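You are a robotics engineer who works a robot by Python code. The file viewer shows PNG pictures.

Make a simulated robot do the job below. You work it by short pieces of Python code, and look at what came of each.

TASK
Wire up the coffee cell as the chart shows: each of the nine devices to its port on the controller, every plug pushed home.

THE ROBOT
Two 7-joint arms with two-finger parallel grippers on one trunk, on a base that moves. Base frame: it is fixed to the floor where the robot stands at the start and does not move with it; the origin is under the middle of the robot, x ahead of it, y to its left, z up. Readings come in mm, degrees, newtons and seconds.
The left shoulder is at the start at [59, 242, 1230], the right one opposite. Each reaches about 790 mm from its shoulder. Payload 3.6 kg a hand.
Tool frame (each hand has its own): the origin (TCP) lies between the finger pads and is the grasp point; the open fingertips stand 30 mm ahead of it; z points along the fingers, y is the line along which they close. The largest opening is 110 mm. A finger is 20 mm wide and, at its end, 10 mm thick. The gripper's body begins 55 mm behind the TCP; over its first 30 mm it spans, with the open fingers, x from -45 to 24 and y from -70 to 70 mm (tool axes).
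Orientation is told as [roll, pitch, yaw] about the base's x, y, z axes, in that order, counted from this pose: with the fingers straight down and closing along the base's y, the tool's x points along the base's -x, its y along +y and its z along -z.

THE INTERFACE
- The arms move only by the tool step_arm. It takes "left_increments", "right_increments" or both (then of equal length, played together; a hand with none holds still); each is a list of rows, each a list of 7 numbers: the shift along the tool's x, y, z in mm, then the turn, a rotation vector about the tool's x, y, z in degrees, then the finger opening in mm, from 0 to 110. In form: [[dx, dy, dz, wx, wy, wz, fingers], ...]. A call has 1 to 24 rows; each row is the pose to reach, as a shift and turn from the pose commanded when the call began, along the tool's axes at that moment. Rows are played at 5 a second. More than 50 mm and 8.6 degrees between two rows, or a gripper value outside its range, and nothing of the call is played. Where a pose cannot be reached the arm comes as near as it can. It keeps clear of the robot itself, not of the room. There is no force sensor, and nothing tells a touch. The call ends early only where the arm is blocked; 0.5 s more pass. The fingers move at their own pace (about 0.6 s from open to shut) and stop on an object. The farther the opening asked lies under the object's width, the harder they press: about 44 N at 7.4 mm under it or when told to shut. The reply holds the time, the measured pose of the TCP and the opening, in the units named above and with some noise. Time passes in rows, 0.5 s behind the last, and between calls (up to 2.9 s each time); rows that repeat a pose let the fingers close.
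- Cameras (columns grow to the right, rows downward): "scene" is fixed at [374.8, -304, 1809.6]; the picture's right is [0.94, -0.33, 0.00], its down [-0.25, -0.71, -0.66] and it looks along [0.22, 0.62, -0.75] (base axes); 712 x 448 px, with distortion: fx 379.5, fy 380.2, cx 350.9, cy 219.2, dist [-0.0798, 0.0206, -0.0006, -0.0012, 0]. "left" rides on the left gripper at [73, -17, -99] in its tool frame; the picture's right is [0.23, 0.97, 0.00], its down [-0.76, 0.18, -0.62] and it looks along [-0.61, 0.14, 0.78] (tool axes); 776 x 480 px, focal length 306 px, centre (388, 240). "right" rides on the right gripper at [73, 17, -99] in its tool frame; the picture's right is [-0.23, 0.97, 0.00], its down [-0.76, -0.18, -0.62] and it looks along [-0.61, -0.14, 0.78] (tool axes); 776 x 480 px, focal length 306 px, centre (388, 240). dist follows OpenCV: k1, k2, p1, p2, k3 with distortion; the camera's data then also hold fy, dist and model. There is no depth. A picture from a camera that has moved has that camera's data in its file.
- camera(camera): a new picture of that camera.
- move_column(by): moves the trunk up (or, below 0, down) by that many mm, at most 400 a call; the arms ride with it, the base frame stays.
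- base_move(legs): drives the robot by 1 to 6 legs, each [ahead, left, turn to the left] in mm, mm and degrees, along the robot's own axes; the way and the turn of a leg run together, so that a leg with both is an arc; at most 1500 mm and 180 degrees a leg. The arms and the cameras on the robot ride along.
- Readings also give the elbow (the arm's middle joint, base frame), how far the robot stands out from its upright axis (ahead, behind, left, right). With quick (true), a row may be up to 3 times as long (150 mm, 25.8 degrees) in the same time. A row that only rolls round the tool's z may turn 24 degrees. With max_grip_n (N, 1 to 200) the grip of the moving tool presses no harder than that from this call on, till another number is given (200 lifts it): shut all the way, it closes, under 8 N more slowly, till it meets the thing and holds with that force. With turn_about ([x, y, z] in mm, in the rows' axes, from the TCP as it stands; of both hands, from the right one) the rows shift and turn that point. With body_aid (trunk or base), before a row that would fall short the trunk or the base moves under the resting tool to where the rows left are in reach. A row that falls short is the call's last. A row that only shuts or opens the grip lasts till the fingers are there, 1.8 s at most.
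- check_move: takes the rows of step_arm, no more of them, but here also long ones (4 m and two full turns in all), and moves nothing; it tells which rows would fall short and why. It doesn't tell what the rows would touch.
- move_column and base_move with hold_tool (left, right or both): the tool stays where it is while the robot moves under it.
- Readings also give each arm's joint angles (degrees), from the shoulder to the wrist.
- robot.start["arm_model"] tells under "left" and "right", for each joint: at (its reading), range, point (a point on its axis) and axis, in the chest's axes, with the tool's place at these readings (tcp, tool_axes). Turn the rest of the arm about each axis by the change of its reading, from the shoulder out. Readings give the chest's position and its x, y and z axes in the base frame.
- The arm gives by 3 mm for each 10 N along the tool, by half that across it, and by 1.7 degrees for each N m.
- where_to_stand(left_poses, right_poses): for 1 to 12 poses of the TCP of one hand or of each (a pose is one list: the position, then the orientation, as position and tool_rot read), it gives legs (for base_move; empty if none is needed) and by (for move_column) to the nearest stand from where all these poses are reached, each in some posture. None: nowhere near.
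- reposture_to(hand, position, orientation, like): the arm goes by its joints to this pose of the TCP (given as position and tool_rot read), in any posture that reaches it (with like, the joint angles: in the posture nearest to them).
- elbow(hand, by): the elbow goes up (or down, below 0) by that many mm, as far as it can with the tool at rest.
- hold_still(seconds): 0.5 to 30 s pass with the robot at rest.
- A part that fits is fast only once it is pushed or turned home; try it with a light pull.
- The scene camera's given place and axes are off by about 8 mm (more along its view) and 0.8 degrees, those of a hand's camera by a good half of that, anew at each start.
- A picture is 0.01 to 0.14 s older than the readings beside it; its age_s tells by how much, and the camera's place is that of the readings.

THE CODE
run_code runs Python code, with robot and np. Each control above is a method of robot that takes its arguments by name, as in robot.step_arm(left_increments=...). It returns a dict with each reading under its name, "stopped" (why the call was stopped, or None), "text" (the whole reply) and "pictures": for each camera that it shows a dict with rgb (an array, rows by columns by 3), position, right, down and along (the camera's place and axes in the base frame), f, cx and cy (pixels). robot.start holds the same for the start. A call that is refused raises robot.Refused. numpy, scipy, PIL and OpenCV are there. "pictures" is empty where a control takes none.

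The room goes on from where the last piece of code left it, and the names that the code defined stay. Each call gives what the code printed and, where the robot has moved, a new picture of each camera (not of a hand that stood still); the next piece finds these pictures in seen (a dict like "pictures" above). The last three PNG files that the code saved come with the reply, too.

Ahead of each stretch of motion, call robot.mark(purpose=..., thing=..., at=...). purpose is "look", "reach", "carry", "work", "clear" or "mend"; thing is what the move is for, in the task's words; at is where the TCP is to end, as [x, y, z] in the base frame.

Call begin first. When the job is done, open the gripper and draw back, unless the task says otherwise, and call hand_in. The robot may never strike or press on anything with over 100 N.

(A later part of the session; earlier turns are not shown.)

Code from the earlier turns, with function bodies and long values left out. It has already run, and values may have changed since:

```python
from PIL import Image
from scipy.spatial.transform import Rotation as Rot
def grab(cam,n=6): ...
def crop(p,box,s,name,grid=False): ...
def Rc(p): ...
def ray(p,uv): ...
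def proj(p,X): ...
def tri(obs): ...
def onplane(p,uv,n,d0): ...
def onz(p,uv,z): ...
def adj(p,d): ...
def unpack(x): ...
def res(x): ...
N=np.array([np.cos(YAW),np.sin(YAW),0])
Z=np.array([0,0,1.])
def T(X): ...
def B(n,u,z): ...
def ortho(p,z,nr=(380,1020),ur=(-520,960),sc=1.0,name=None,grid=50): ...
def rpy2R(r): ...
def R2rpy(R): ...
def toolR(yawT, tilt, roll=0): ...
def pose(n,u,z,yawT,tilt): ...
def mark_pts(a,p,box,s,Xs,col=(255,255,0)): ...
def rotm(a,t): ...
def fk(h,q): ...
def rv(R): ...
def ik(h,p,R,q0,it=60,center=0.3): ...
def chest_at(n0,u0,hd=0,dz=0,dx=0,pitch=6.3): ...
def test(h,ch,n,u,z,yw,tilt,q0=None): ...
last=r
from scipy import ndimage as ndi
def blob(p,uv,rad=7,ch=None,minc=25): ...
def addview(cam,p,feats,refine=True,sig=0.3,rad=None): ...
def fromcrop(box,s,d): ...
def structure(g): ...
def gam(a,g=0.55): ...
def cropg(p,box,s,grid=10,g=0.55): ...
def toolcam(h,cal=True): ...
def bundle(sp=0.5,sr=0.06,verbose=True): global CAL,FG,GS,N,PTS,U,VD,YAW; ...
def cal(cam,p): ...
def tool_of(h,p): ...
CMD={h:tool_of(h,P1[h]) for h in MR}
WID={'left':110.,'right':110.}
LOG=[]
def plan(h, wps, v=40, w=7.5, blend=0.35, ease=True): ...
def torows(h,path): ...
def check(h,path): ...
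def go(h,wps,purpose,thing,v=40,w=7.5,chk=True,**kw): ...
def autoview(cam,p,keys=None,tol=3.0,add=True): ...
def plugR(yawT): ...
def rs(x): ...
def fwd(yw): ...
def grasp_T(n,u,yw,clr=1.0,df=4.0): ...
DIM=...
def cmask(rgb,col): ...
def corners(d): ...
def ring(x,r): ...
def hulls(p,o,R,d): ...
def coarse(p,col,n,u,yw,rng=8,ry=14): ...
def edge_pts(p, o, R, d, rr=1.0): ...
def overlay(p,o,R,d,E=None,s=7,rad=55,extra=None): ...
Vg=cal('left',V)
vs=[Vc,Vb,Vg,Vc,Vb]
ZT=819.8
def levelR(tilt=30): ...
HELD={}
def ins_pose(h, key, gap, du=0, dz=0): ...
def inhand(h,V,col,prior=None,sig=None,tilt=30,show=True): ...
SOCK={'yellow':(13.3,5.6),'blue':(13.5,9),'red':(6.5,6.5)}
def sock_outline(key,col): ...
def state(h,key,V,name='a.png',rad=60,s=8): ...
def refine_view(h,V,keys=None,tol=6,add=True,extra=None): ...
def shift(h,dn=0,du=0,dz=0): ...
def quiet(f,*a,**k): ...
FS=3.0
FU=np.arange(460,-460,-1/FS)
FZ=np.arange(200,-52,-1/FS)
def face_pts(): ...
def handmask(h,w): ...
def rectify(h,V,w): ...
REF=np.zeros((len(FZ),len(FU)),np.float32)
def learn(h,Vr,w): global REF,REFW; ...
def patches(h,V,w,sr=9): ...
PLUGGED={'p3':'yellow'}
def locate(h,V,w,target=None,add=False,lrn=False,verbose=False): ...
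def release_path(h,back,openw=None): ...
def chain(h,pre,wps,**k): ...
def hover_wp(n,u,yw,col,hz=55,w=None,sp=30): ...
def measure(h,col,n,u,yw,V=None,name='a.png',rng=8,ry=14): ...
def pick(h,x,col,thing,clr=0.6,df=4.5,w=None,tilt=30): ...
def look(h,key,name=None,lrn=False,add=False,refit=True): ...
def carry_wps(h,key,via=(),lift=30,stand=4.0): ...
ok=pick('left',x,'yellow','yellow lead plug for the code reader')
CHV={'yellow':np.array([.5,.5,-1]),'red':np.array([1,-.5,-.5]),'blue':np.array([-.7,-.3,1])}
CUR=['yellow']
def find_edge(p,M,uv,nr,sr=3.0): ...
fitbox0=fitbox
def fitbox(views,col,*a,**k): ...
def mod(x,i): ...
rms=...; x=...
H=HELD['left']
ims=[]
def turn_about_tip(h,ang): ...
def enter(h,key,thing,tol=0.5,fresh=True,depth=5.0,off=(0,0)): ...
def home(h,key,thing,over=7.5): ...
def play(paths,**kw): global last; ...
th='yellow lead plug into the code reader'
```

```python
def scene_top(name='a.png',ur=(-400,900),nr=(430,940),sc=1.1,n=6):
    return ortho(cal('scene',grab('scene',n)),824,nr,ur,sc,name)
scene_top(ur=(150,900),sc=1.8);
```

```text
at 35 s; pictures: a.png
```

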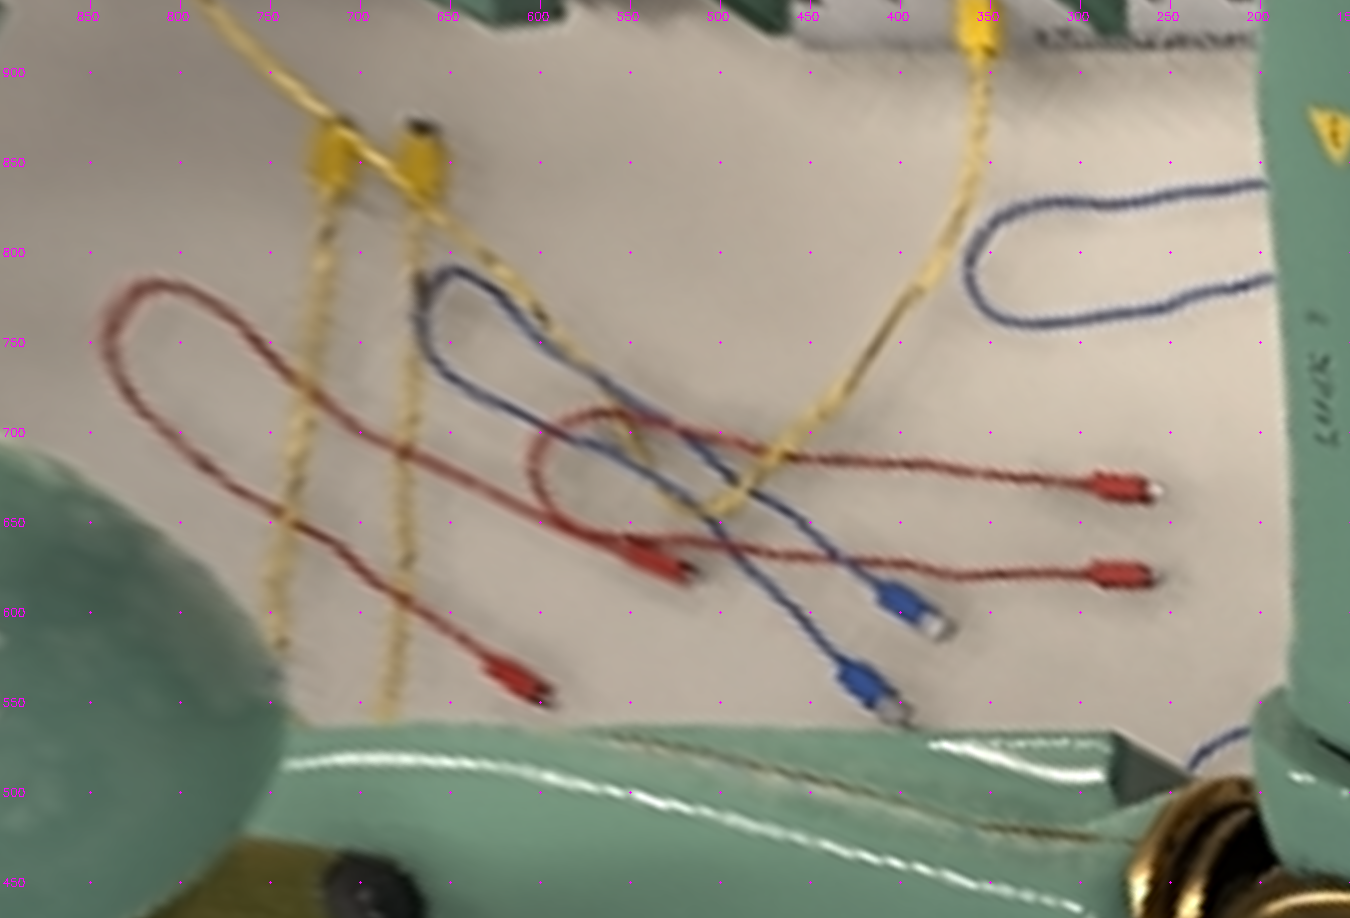

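```python
def letgo(h,key):
    back=-HELD[h]['track'][0]-0.3; pre=release_path(h,back)
    robot.mark(purpose='clear',thing='plug in '+NAME[key],at=pre[-1][0].round().tolist()); quiet(play,{h:pre[:-1]})
    return (CMD[h][0]+B(-20,0,42),CMD[h][1],WID[h],20)
NAME={f'p{j}':f'port {j}' for j in range(1,10)}; NAME.update({f'd{j+1}':'the '+n for j,n in enumerate(['code reader','robot arm','hatch lights','menu screen','key relay','wrist camera','order tablet','cup sensor','pick-up pad'])})
def dry(h,wps):
    t=check(h,plan(h,wps))
    if t!='every row is in reach': print(t); raise RuntimeError('reach')
hv=hover_wp(620,264,-90,'red')
c=CMD['left'][0]; wp=[(c+B(-20,0,42),CMD['left'][1],29,20),(B(740,480,1040),toolR(-40,30),31,42),hv]
dry('left',wp); wp[0]=letgo('left','d1')
r=go('left',wp,'reach','red lead plug for port 5')
x,V=measure('left','red',620,264,-90,name=None); VA=cal('left',V)
x2,_=measure('left','red',668,262,-92,V=V,name=None)
def mod(x,i):
    d=dict(DIM['red'],L=x[0],W=x[1],H=x[2]); k=3+3*i
    return B(x[k],x[k+1],ZT+x[2]/2),plugR(x[k+2]),d
xx,E,rms=fitbox([VA,VA],'red',mod,np.r_[28,13,13,x,x2],np.array([3,3,3,5,5,5,5,5,5]),its=4); print(xx,rms)
Image.fromarray(np.hstack([overlay(VA,*mod(xx,i),E[i],s=8,rad=42) for i in range(2)])).save('a.png')
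```

```text
left [619.3 289.7 905.5] err [-0.7 -1.5 -1. ] w 30.4 q [83, 59, -110, 131, 85, -49, -4] t 40.3
plug red [619.6 264.1 -85.9] rms 1.18 37
plug red [666.1 264.2 -88.3] rms 0.95 32
[ 26.99  10.95  10.99 618.85 261.64 -91.4  665.74 261.69 -95.9 ] 0.2057878996510308
at 40 s; pictures: scene, left, a.png
```

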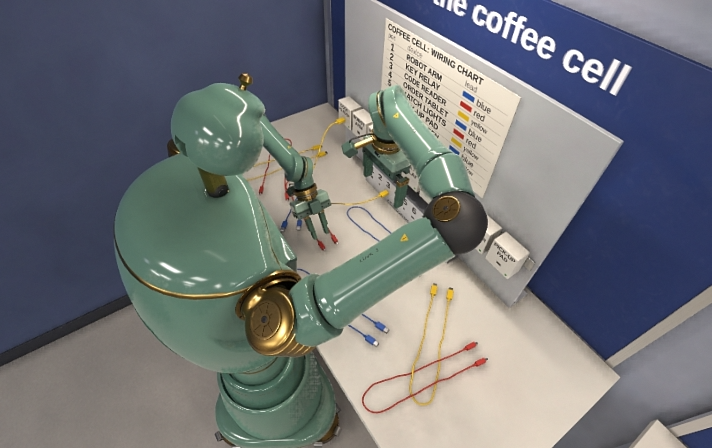

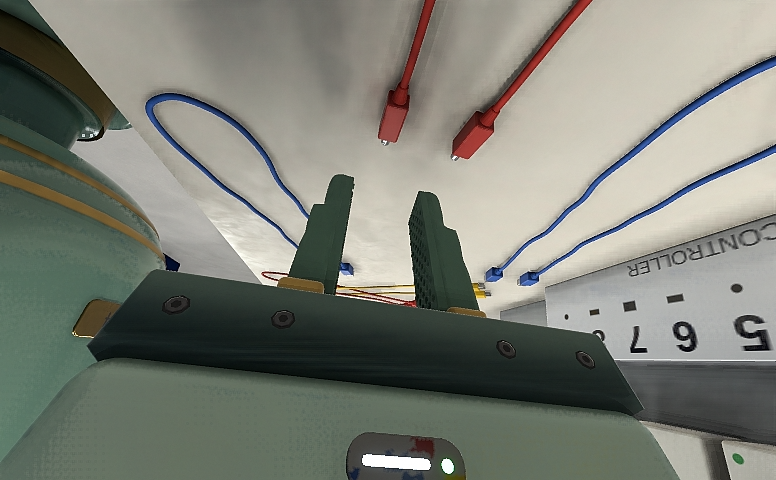

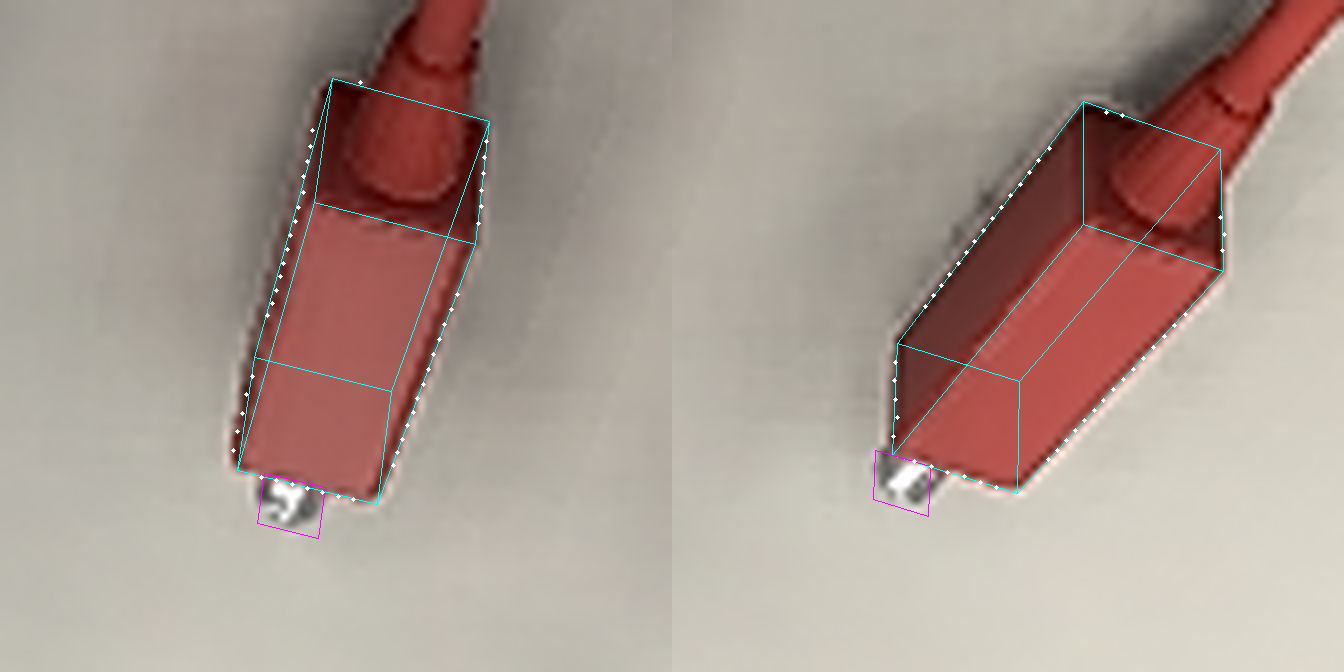

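```python
DIM['red'].update(L=27.0,W=11.0,H=11.0,l=8.8); x=xx[3:6]
def carry(h,key,via=(),lift=30,stand=4.0):
    wp=carry_wps(h,key,via,lift,stand); dry(h,wp)
    go(h,wp,'carry',HELD[h]['col']+' lead plug to '+NAME[key]); return look(h,key,'b.png',lrn=True,add=True)
ok=pick('left',x,'red','red lead plug for port 5',df=4); print(ok)
if 9.5<HELD['left']['w']<12.5: carry('left','p5')
```

```text
left [619.4 287.8 850.9] err [-0.2 -1.  -0.2] w 11.0
inhand [ 26.26   0.38 -25.3    0.17  -0.18  -0.  ] prior [ 27.23   0.   -25.48   0.16   0.     0.  ] rms 0.26 23
True
left [871.9 229.  895.2] err [-1.1 -0.7  0.5] w 11.0 q [73, 22, -89, 86, 64, -83, 98] t 46.8
  in-hand change [ 0.29 -0.19 -0.04 -1.01 -0.02  0.03]
  loc ['p1', 'p2', 'p4', 'p6', 'p7', 'p8'] + 17 patches; bad [] delta [-0.  -0.4 -0.3] rms 0.20
p5 tip-socket (n,u,z) [-4.25 -0.53 -0.27] body gap 13.05 pitch,yaw,roll [-1.06 -0.16 -0.12] track [-0.56 -0.19 -0.41]
at 47 s; pictures: scene, left, a.png, b.png
```

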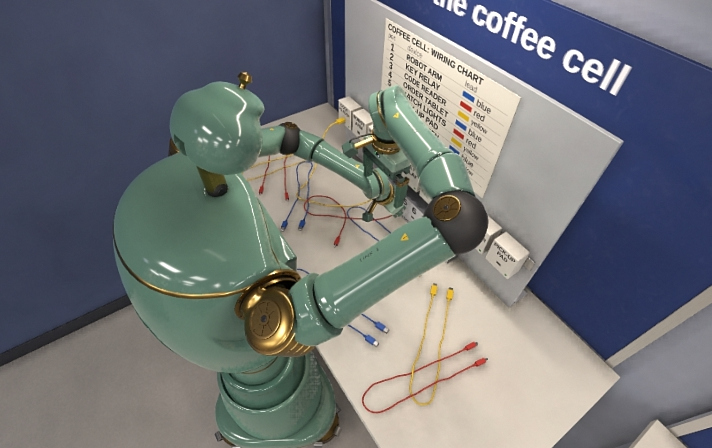

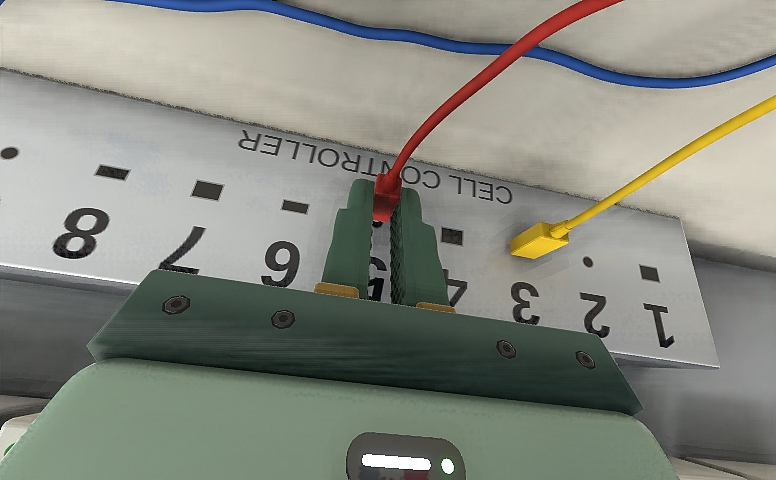

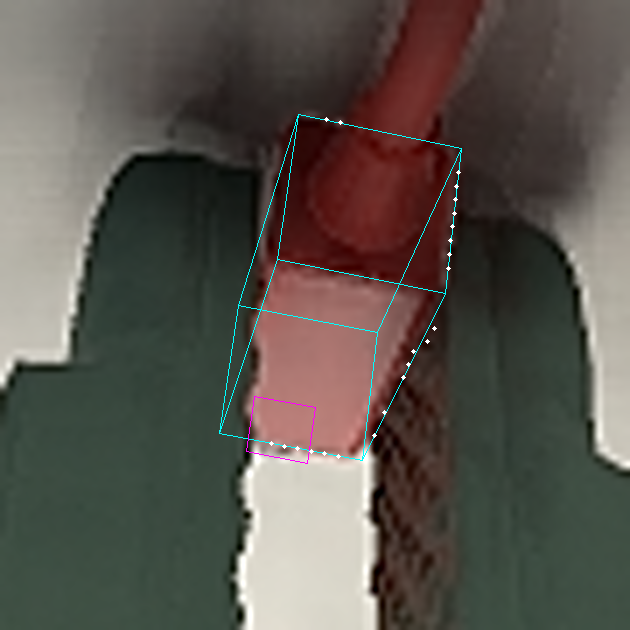

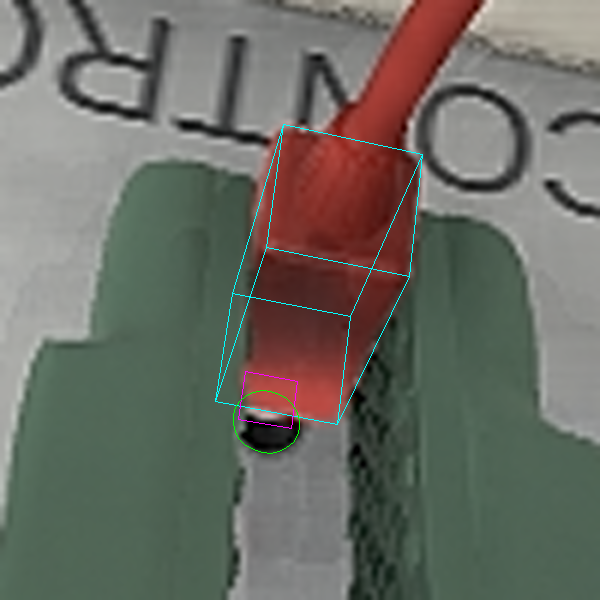

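```python
inhand0=inhand
def inhand(h,V,col,prior=None,sig=None,tilt=30):
    sig=np.array([3,.25,.4,.6,.3,.3] if sig is None else sig,float); sig[[1,4,5]]=[.04,.1,.1]
    if prior is not None: prior=np.array(prior,float); prior[[1,4,5]]=[LAT[h],0,0]
    return inhand0(h,V,col,prior,sig,tilt)
LAT={'left':0.05,'right':0.0}
def plug_in(h,key,**k):
    th=HELD[h]['col']+' lead plug into '+NAME[key]
    return enter(h,key,th,**k) and home(h,key,th)
print(plug_in('left','p5'))
scene_top(ur=(150,900),sc=1.6);
```

```text
loc ['p1', 'p2', 'p4', 'p6', 'p7', 'p8'] + 30 patches; bad [] delta [-0.1 -0.4 -0.3] rms 0.13
p5 tip-socket (n,u,z) [-4.64 -0.66 -0.15] body gap 13.44 pitch,yaw,roll [-0.83 -0.01 -0.14] track [-0.58 -0.21 -0.41]
left [875.  230.4 894. ] err [-0.7  0.1 -0.9] w 11.0
  loc ['p1', 'p2', 'p4', 'p6', 'p7', 'p8'] + 30 patches; bad [] delta [ 0.3 -1.1  0.6] rms 0.13
p5 tip-socket (n,u,z) [-1.82  0.02  0.37] body gap 10.62 pitch,yaw,roll [-0.68 -0.01 -0.15] track [-0.17 -0.18 -0.09]
left [879.4 229.4 894.9] err [-3.1 -0.8  0.4] w 11.0
  loc ['p1', 'p2', 'p4', 'p6', 'p7', 'p8'] + 30 patches; bad [] delta [0.9 0.1 0.1] rms 0.14
p5 tip-socket (n,u,z) [2.   0.28 0.54] body gap 6.8 pitch,yaw,roll [-0.35  0.06 -0.1 ] track [-2.96  0.05  0.57]
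left [885.5 229.3 894.9] err [-8.3 -0.9  0.4] w 11.0
  loc ['p1', 'p2', 'p4', 'p6', 'p7', 'p8'] + 30 patches; bad [] delta [ 1.3  0.2 -1.2] rms 0.14
p5 tip-socket (n,u,z) [7.75 0.24 0.55] body gap 1.05 pitch,yaw,roll [ 0.01 -0.02 -0.14] track [-8.3   0.08  0.8 ]
NOT HOME
  loc ['p1', 'p2', 'p4', 'p6', 'p7', 'p8'] + 30 patches; bad [] delta [ 1.3  0.2 -1.2] rms 0.14
p5 tip-socket (n,u,z) [7.71 0.24 0.57] body gap 1.09 pitch,yaw,roll [ 0.03 -0.01 -0.14] track [-8.3   0.08  0.8 ]
False
at 51 s; pictures: scene, left, b.png, a.png
```

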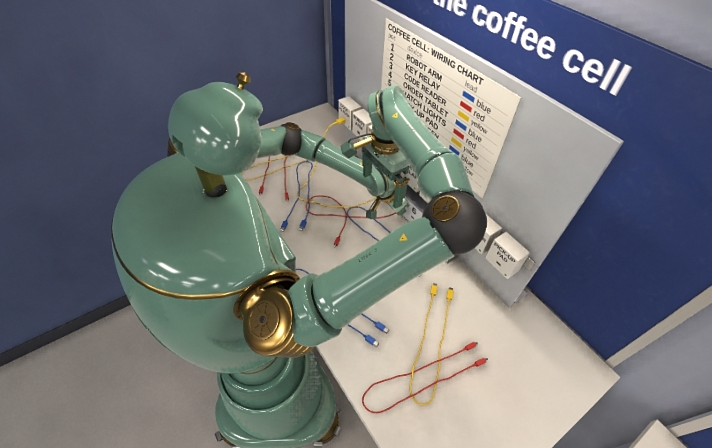

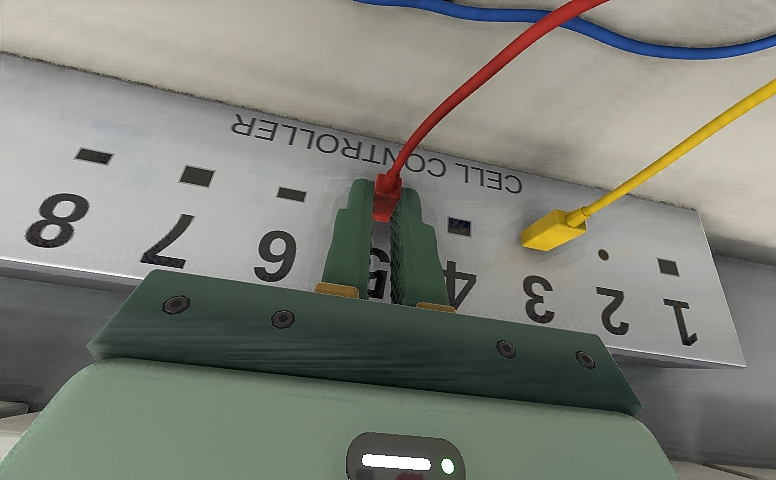

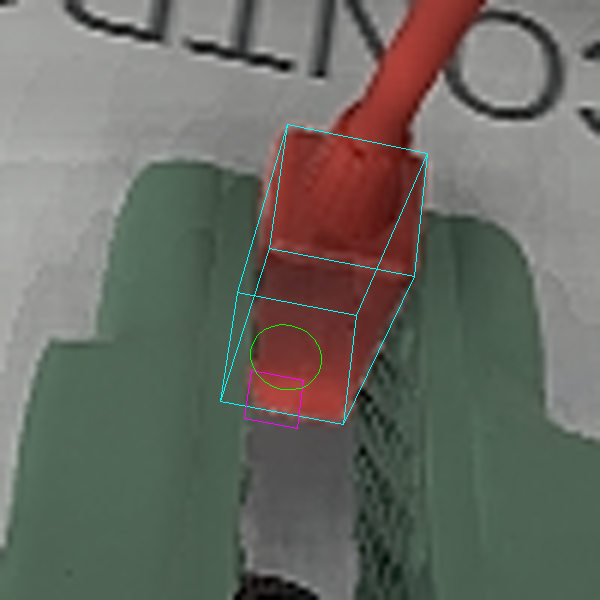

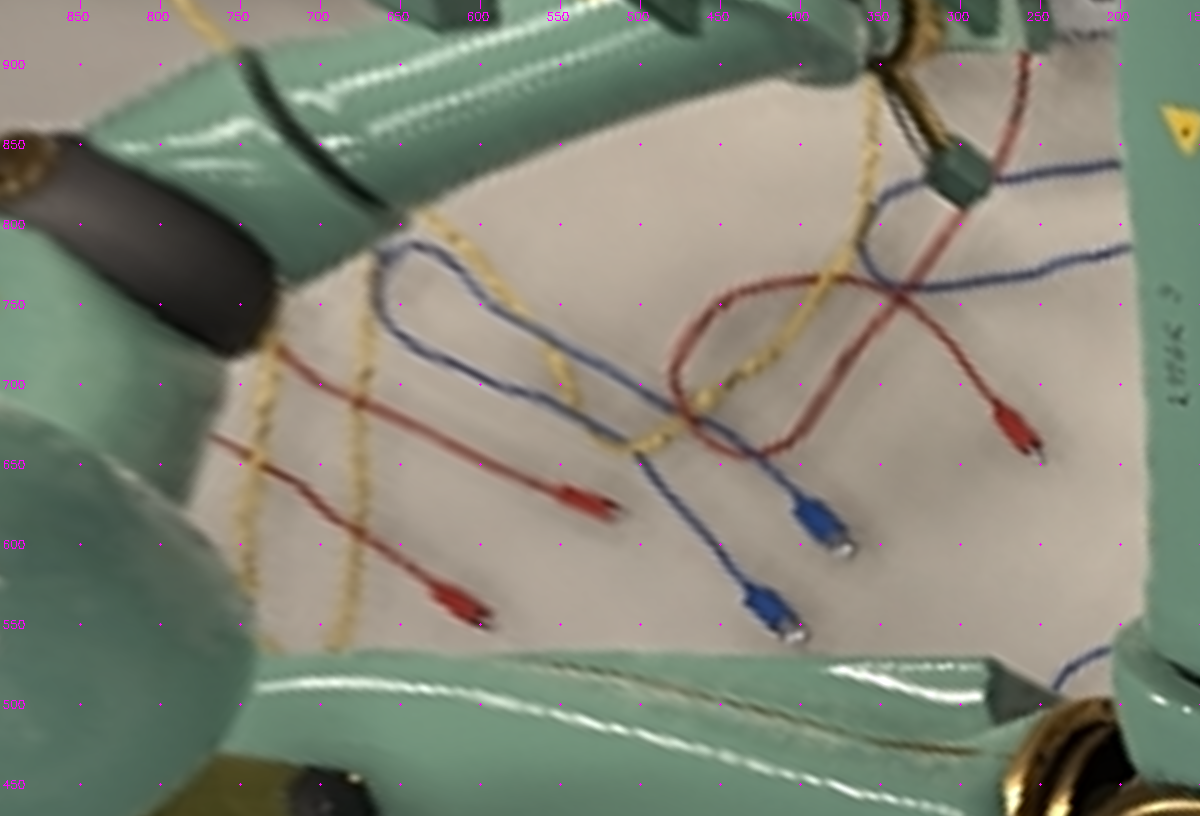

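```python
h='left'; key='p5'; R_=CMD[h][1]
go(h,[(shift(h,2.0),R_,0,3)],'work','red lead plug into port 5'); e1,_=look(h,key,refit=False); lag=-HELD[h]['track'][0]
quiet(inhand,h,HELD[h]['V'],'red',prior=HELD[h]['x'])
if e1[0]<8.0:
    go(h,[(shift(h,-lag-1.6),R_,0,5)],'work','light pull: red lead plug in port 5'); e2,_=look(h,key,'b.png',lrn=True)
```

```text
left [885.6 229.3 895. ] err [-10.2  -1.    0.5] w 11.0
  loc ['p1', 'p2', 'p4', 'p6', 'p7', 'p8'] + 30 patches; bad [] delta [ 0.9 -1.  -0.3] rms 0.14
p5 tip-socket (n,u,z) [7.72 0.21 0.55] body gap 1.08 pitch,yaw,roll [ 0.34  0.   -0.11] track [-10.15   0.03   0.96]
left [885.1 229.2 894.4] err [ 1.  -1.  -0.1] w 11.0
  loc ['p1', 'p2', 'p4', 'p6', 'p7', 'p8'] + 30 patches; bad [] delta [ 1.1  0.3 -0.1] rms 0.14
p5 tip-socket (n,u,z) [7.74 0.21 0.63] body gap 1.06 pitch,yaw,roll [-0.86  0.05 -0.12] track [1.05 0.01 0.36]
at 53 s; pictures: scene, b.png
```

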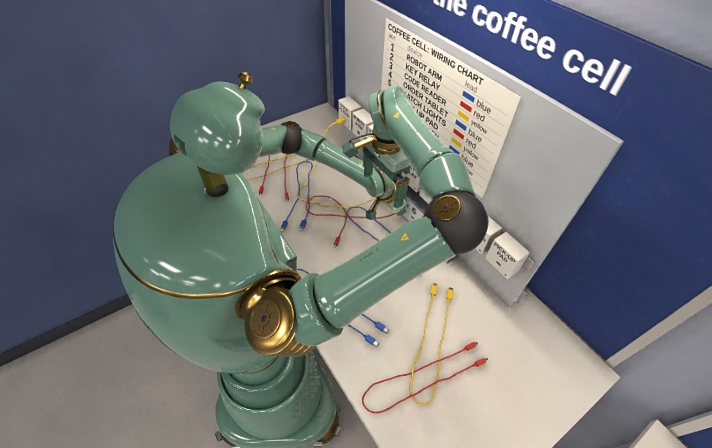

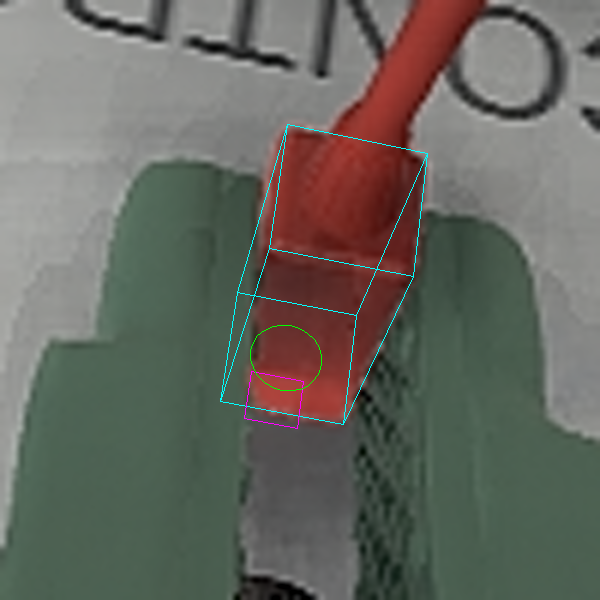

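```python
PLUGGED['p5']='red'
def look(h,key,name=None,lrn=False,add=False,refit=True):
    V=grab(h,4); H=HELD[h]; H.setdefault('x0',H['x'].copy())
    if refit:
        H2=quiet(inhand,h,V,H['col'],prior=H['x0'],sig=np.array([.5,.15,.25,1.5,.2,.2]),tilt=H['tilt']); d=H2['x']-H['x']
        if abs(d[:3]).max()>0.4 or abs(d[3])>1: print('  in-hand change',d.round(2))
        H.update({k:H2[k] for k in ('x','o','R')})
    Vr=locate(h,V,H['w'],key,lrn=lrn,add=add); e,ang=state(h,key,Vr,name,rad=50,s=6)
    H['track']=T(tool_of(h,Vr)[0])-T(CMD[h][0]); H['e']=e; H['ang']=ang; H['V']=Vr
    return e,ang
def home(h,key,thing,over=7.5):
    H=HELD[h]; l=DIM[H['col']]['l']; R=CMD[h][1]; e=H['e']
    go(h,[(shift(h,l-e[0]+over+H['track'][0]),R,0,3.5)],'work',thing)
    e1,_=look(h,key); lag=-H['track'][0]; gap=l-e1[0]
    if gap>1.6 or gap-2.1*e1[2]>0.7 or lag<6: print('NOT HOME?'); quiet(look,h,key,'b.png'); return False
    go(h,[(shift(h,-lag-1.6),R,0,5)],'work','light pull: '+thing)
    e2,_=quiet(look,h,key,'b.png',lrn=True); ok=e1[0]-e2[0]<0.45
    print('HOME' if ok else 'CAME BACK','gap %.2f -> %.2f'%(gap,l-e2[0]),'lag %.1f pull %.1f'%(lag,H['track'][0]))
    if ok: PLUGGED[key]=H['col']
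    return ok
hv=hover_wp(603,378,-135,'blue')
c=CMD['left'][0]; wp=[(c+B(-20,0,42),CMD['left'][1],24,20),(B(760,310,965),toolR(-55,30),31,42),hv]
dry('left',wp); wp[0]=letgo('left','p5')
r=go('left',wp,'reach','blue lead plug for port 1')
x,V=measure('left','blue',603,378,-135,name=None); VC=cal('left',V)
x2,_=measure('left','blue',547,405,-133,V=V,name=None)
def mod(x,i):
    d=dict(DIM['blue'],L=x[0],W=x[1],H=x[2]); k=3+3*i
    return B(x[k],x[k+1],ZT+x[2]/2),plugR(x[k+2]),d
xx,E,rms=fitbox([VC,VC],'blue',mod,np.r_[28,18,12,x,x2],np.array([3,3,3,5,5,5,5,5,5]),its=5); print(xx,rms)
Image.fromarray(np.hstack([overlay(VC,*mod(xx,i),E[i],s=7,rad=48) for i in range(2)])).save('a.png')
```

```text
left [622.  395.9 907.8] err [-0.3 -1.3  1.3] w 35.8 q [69, 66, -88, 115, 126, -87, -67] t 58.3
plug blue [ 603.1  376.2 -138.2] rms 0.41 32
plug blue [ 546.2  410.1 -137.4] rms 0.14 31
[  29.23   17.97   10.96  602.28  375.33 -137.96  545.18  409.32 -138.04] 0.36072508629352856
at 58 s; pictures: scene, left, a.png
```

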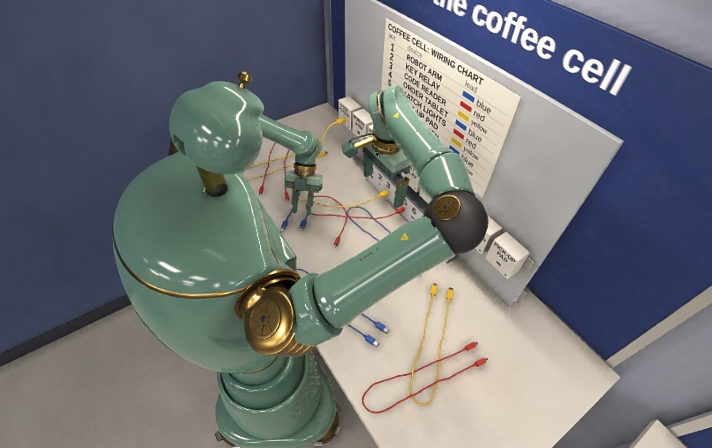

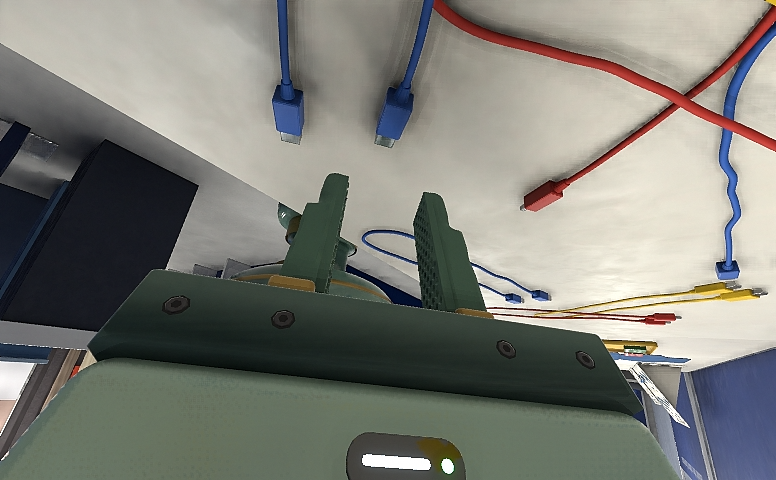

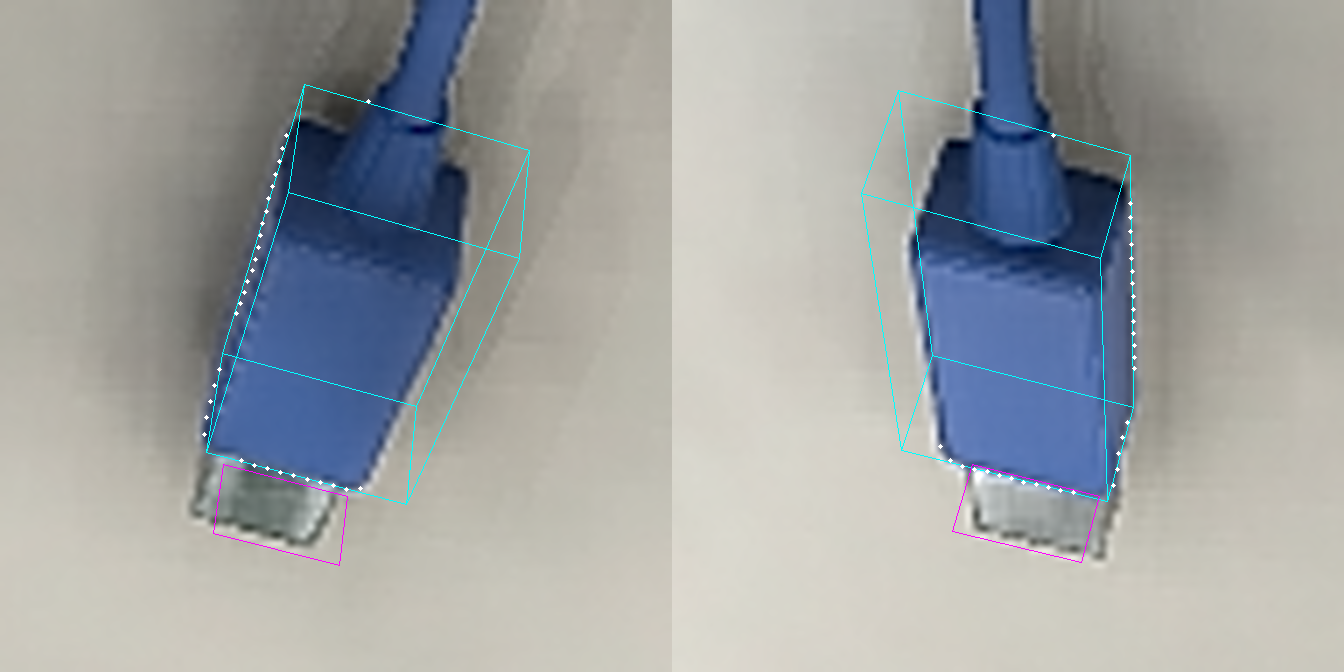

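```python
DIM['blue'].update(L=24,W=13.5,H=12,l=11,w=11.7,h=8)
x,_=measure('left','blue',602,377,-138,V=V,name=None); x2,_=measure('left','blue',547,408,-138,V=V,name=None)
xx,E,rms=fitbox([VC,VC],'blue',mod,np.r_[24,13.5,12,x,x2],np.array([3,3,3,5,5,5,5,5,5]),its=5); print(xx,rms)
xx,E,rms=fitbox([VC,VC],'blue',mod,xx,np.array([3,3,3,5,5,5,5,5,5]),its=3); print(xx,rms)
Image.fromarray(np.hstack([overlay(VC,*mod(xx,i),E[i],s=7,rad=48) for i in range(2)])).save('a.png')
for j in (4,7,5,6):
    y0=int((FZ[0]-0)*FS); x0_=int((FU[0]-46*(5-j))*FS); w=REF[y0-24:y0+25,x0_-30:x0_+31]; m=w>0.5*np.percentile(w,97)
    print(j,m[22:27].sum(1).mean()/FS,m[:,28:33].sum(0).mean()/FS)
```

```text
plug blue [ 601.7  378.1 -140.6] rms 0.53 47
plug blue [ 548.   408.5 -134.7] rms 0.58 47
[  25.07   14.14   11.88  601.58  377.62 -138.9   547.45  408.53 -136.88] 0.24530203707236697
[  25.2    14.16   11.78  601.51  377.51 -138.8   547.32  408.47 -136.99] 0.243770857187995
4 13.0 9.0
7 13.266666666666666 9.0
5 6.8 6.733333333333333
6 13.333333333333334 5.733333333333333
at 58 s; pictures: a.png
```

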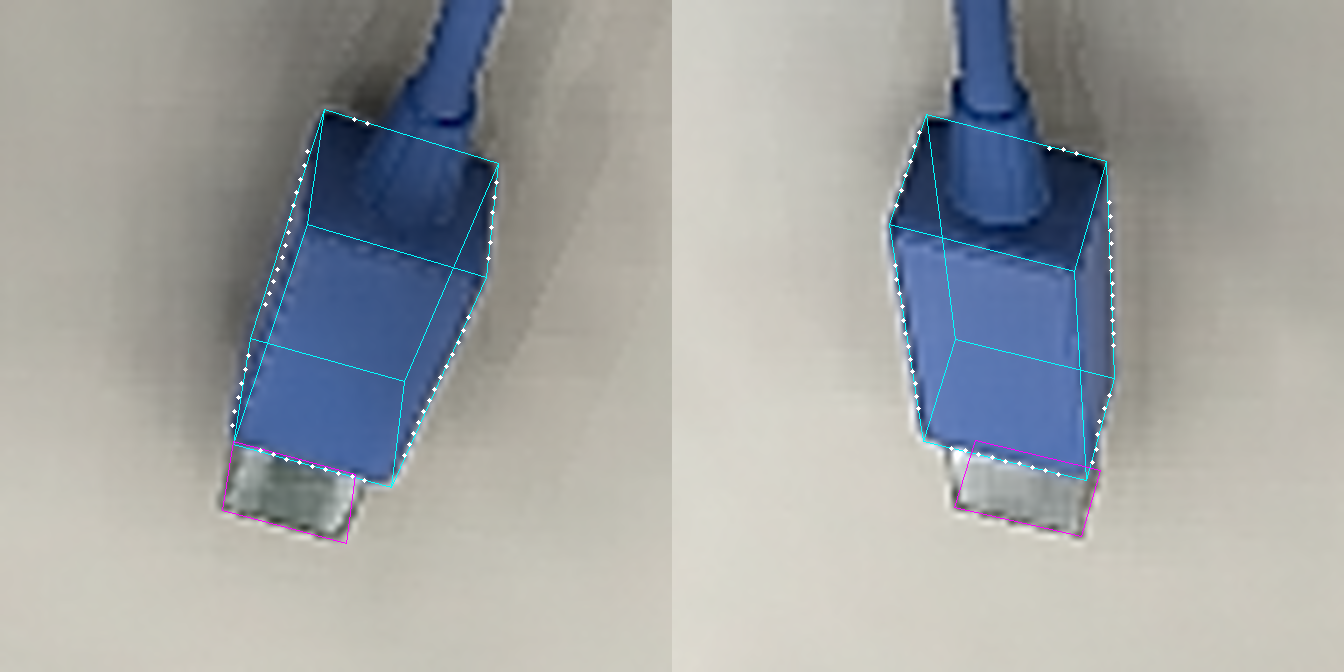

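```python
DIM['blue'].update(L=25.2,W=14.2,H=11.8,l=11.3,w=11.7,h=7.6); SOCK.update(blue=(13.2,9.0),red=(6.8,6.8)); x=xx[3:6]
ok=pick('left',x,'blue','blue lead plug for port 1',df=3.5); print(ok)
if 12.5<HELD['left']['w']<15.5: carry('left','p1',via=[(B(720,415,918),toolR(-65,30),0,40)],lift=35)
```

```text
left [620.3 393.9 852.8] err [-1.3 -1.3  1.7] w 13.8
inhand [ 25.45   0.01 -25.72   0.05  -0.04   0.01] prior [ 27.23   0.   -26.62   0.03   0.     0.  ] rms 0.31 30
True
left [855.8 411.5 895.2] err [ 1.2 -2.5 -0.1] w 13.8 q [68, 50, -83, 98, 63, -71, 79] t 65.6
left [872.  413.2 897.5] err [ 0.6 -0.8  2.3] w 13.8 q [69, 48, -83, 94, 64, -70, 76] t 66.6
  loc ['p2', 'p4'] + 13 patches; bad [] delta [ 0.8 -1.  -0.5] rms 0.18
p1 tip-socket (n,u,z) [-3.67 -1.49  1.  ] body gap 14.97 pitch,yaw,roll [ 0.07 -0.33  0.24] track [ 0.42 -1.41  1.07]
at 67 s; pictures: scene, left, a.png, b.png
```

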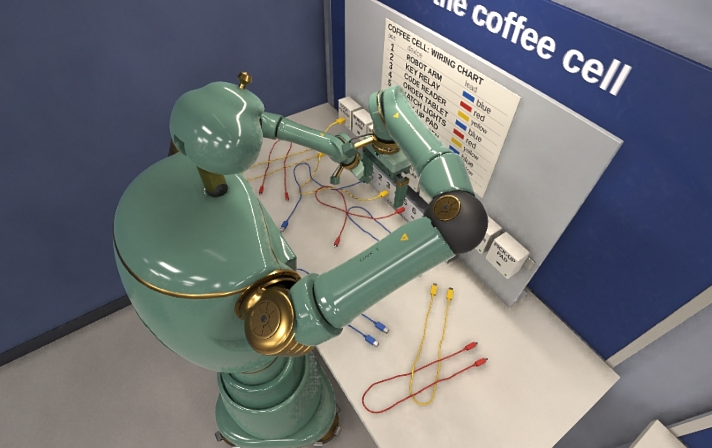

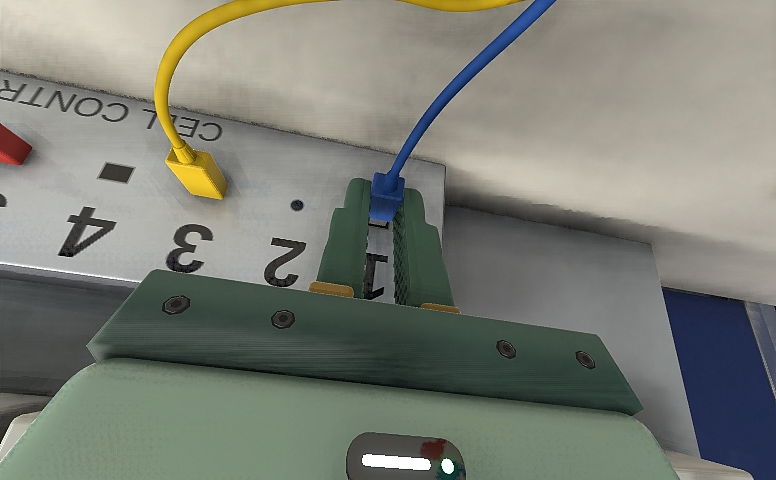

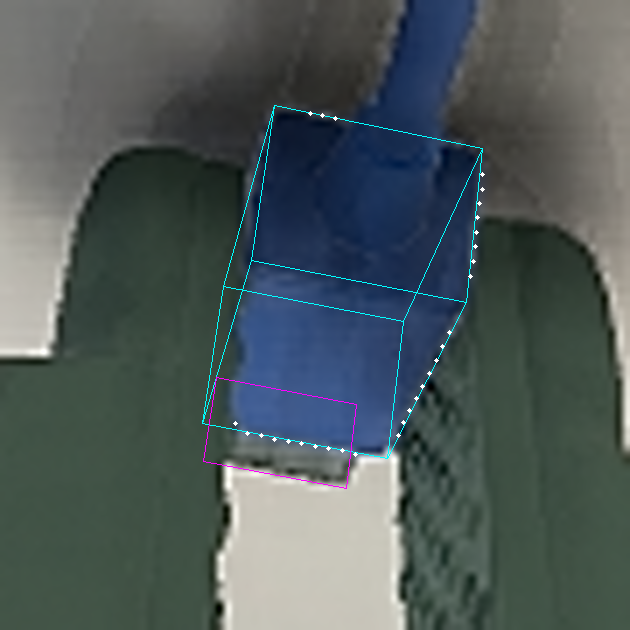

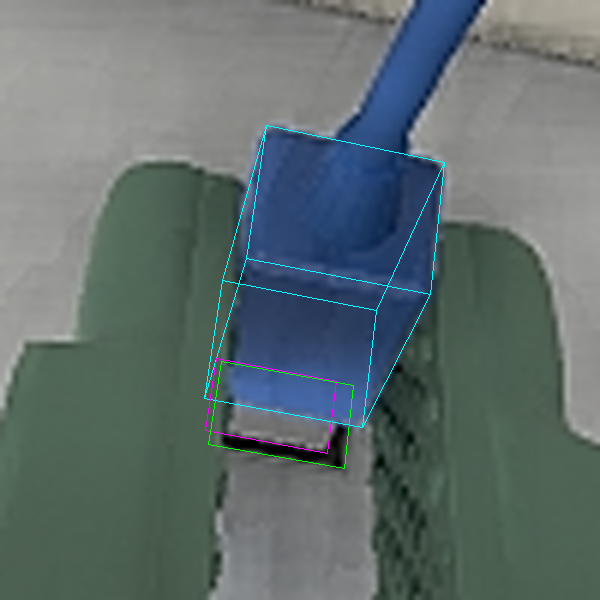

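```python
print(plug_in('left','p1',fresh=False))
scene_top(ur=(150,900),sc=1.5);
```

```text
left [872.4 414.1 896.1] err [-0.6 -1.3  1.9] w 13.8
  loc ['p2', 'p4'] + 13 patches; bad [] delta [0.9 2.3 0.4] rms 0.17
p1 tip-socket (n,u,z) [-2.05 -0.5   0.21] body gap 13.35 pitch,yaw,roll [-0.09 -0.36  0.22] track [ 0.32 -1.87  1.22]
left [879.2 414.3 896.3] err [-0.9 -1.7  2.3] w 13.8
  loc ['p2', 'p4'] + 13 patches; bad [] delta [ 0.6  0.5 -1.2] rms 0.17
p1 tip-socket (n,u,z) [2.   0.41 0.6 ] body gap 9.3 pitch,yaw,roll [0.2  0.05 0.01] track [-2.58 -1.63  1.99]
left [886.8 413.2 895.5] err [-7.5 -2.8  1.5] w 13.8
  loc ['p2', 'p4'] + 11 patches; bad [] delta [ 1.  -0.1 -0.1] rms 0.19
p1 tip-socket (n,u,z) [10.85  0.28  0.53] body gap 0.45 pitch,yaw,roll [ 0.66 -0.09 -0.02] track [-7.74 -1.65  2.23]
left [886.4 413.  895.1] err [ 1.4 -3.   1.1] w 13.8
HOME gap 0.45 -> 0.79 lag 7.7 pull 0.9
True
at 71 s; pictures: scene, left, b.png, a.png
```

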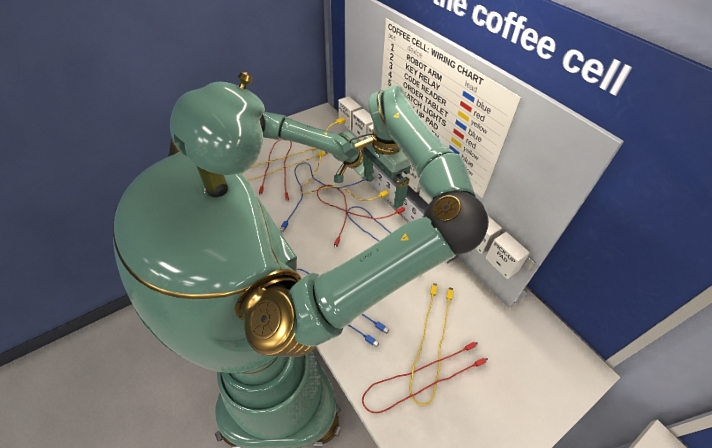

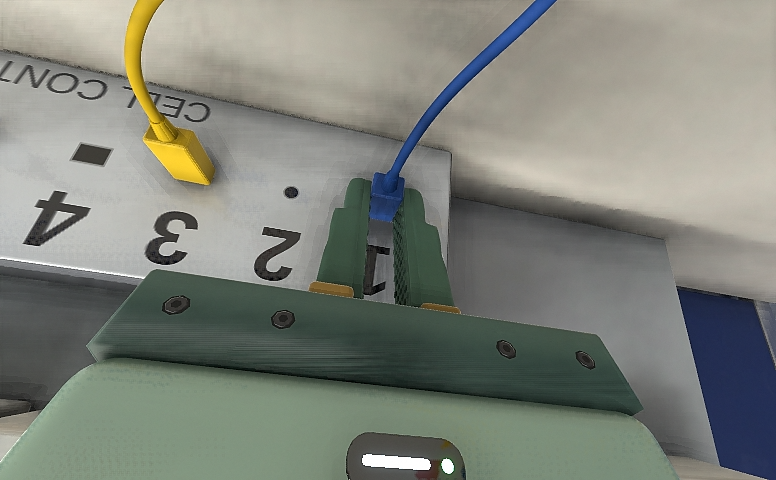

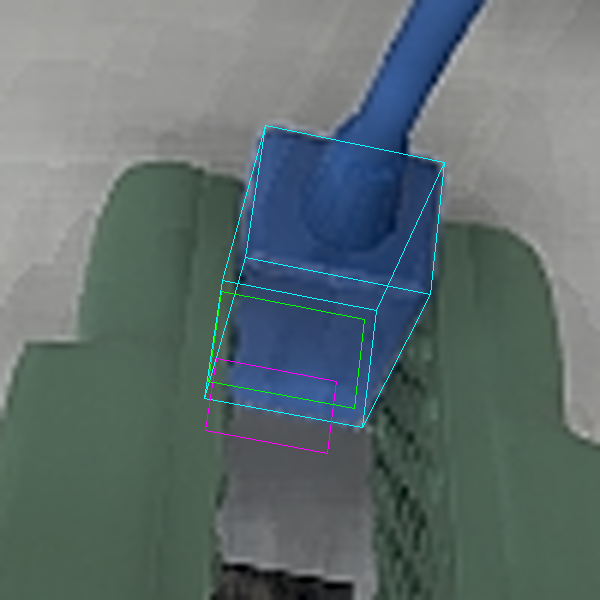

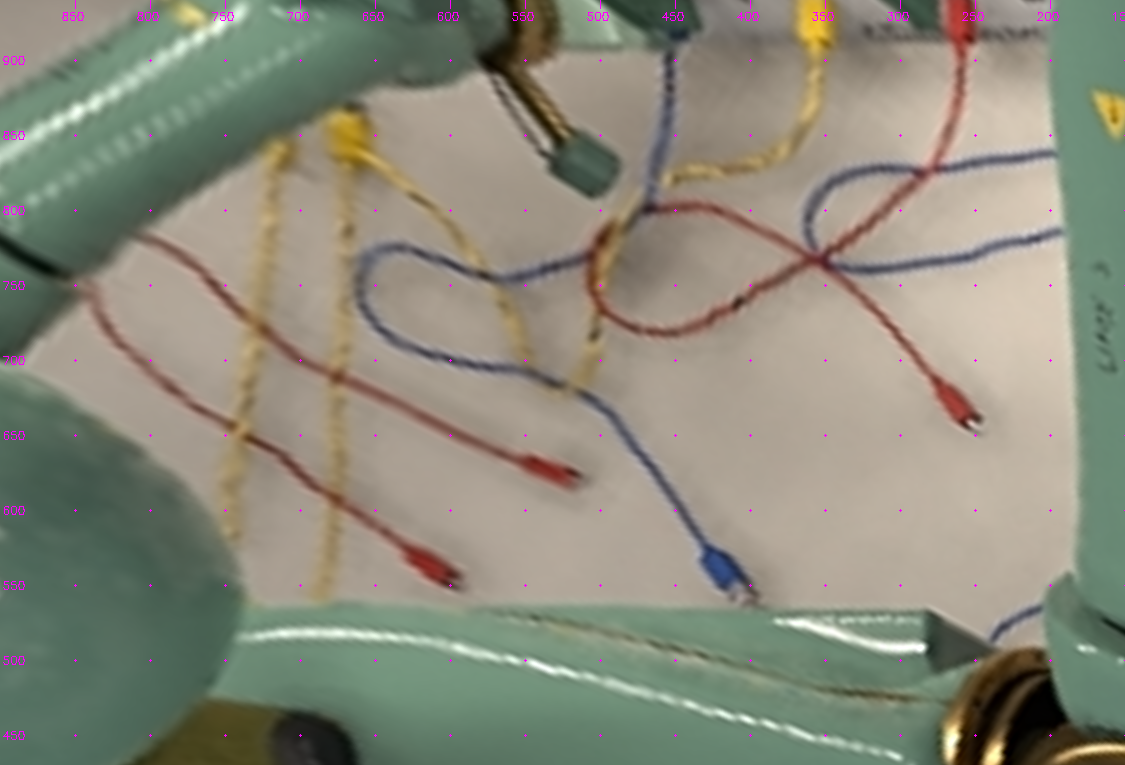

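```python
BIAS={'left':np.array([0,-0.5,0.6]),'right':np.zeros(3)}
OFF={'yellow':(0.05,0.1),'red':(0.15,0.35),'blue':(0.15,0.3)}
def go(h,wps,purpose,thing,v=42,w=8.2,**kw):
    path=plan(h,wps,v,w)
    robot.mark(purpose=purpose,thing=thing,at=[float(x) for x in np.round(wps[-1][0])])
    return play({h:path},**kw)
def carry_wps(h,key,via=(),lift=30,stand=4.0):
    col=HELD[h]['col']; l=DIM[col]['l']; du,dz=np.array(OFF[col])-BIAS[h][1:]; p,R=ins_pose(h,key,l+stand,du,dz)
    return [(CMD[h][0]+Z*lift,CMD[h][1],0,24)]+list(via)+[(p-N*45+Z,R,0,42),(p-N*15,R,0,22),(p,R,0,9)]
def plug_in(h,key,**k):
    th=HELD[h]['col']+' lead plug into '+NAME[key]; k.setdefault('off',OFF[HELD[h]['col']])
    return enter(h,key,th,**k) and home(h,key,th)
def next_plug(h,key,col,n,u,yw,thing,via=(),hz=55,rng=8,ry=14):
    hv=hover_wp(n,u,yw,col,hz); wp=[(CMD[h][0]+B(-20,0,42),CMD[h][1],DIM[HELD[h]['col']]['W']+13,24)]+list(via)+[hv]
    dry(h,wp); wp[0]=letgo(h,key)[:3]+(24,); go(h,wp,'reach',thing)
    return measure(h,col,n,u,yw,rng=rng,ry=ry)
x,V=next_plug('left','p1','blue',548,409,-139,'blue lead plug for the robot arm',via=[(B(730,425,970),toolR(-60,30),31,42)])
```

```text
left [567.3 425.4 907.5] err [-1.3 -1.5  1. ] w 31.9 q [63, 75, -86, 124, 123, -86, -72] t 76.2
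plug blue [ 546.   407.9 -143. ] rms 0.24 49
at 76 s; pictures: scene, left, a.png
```

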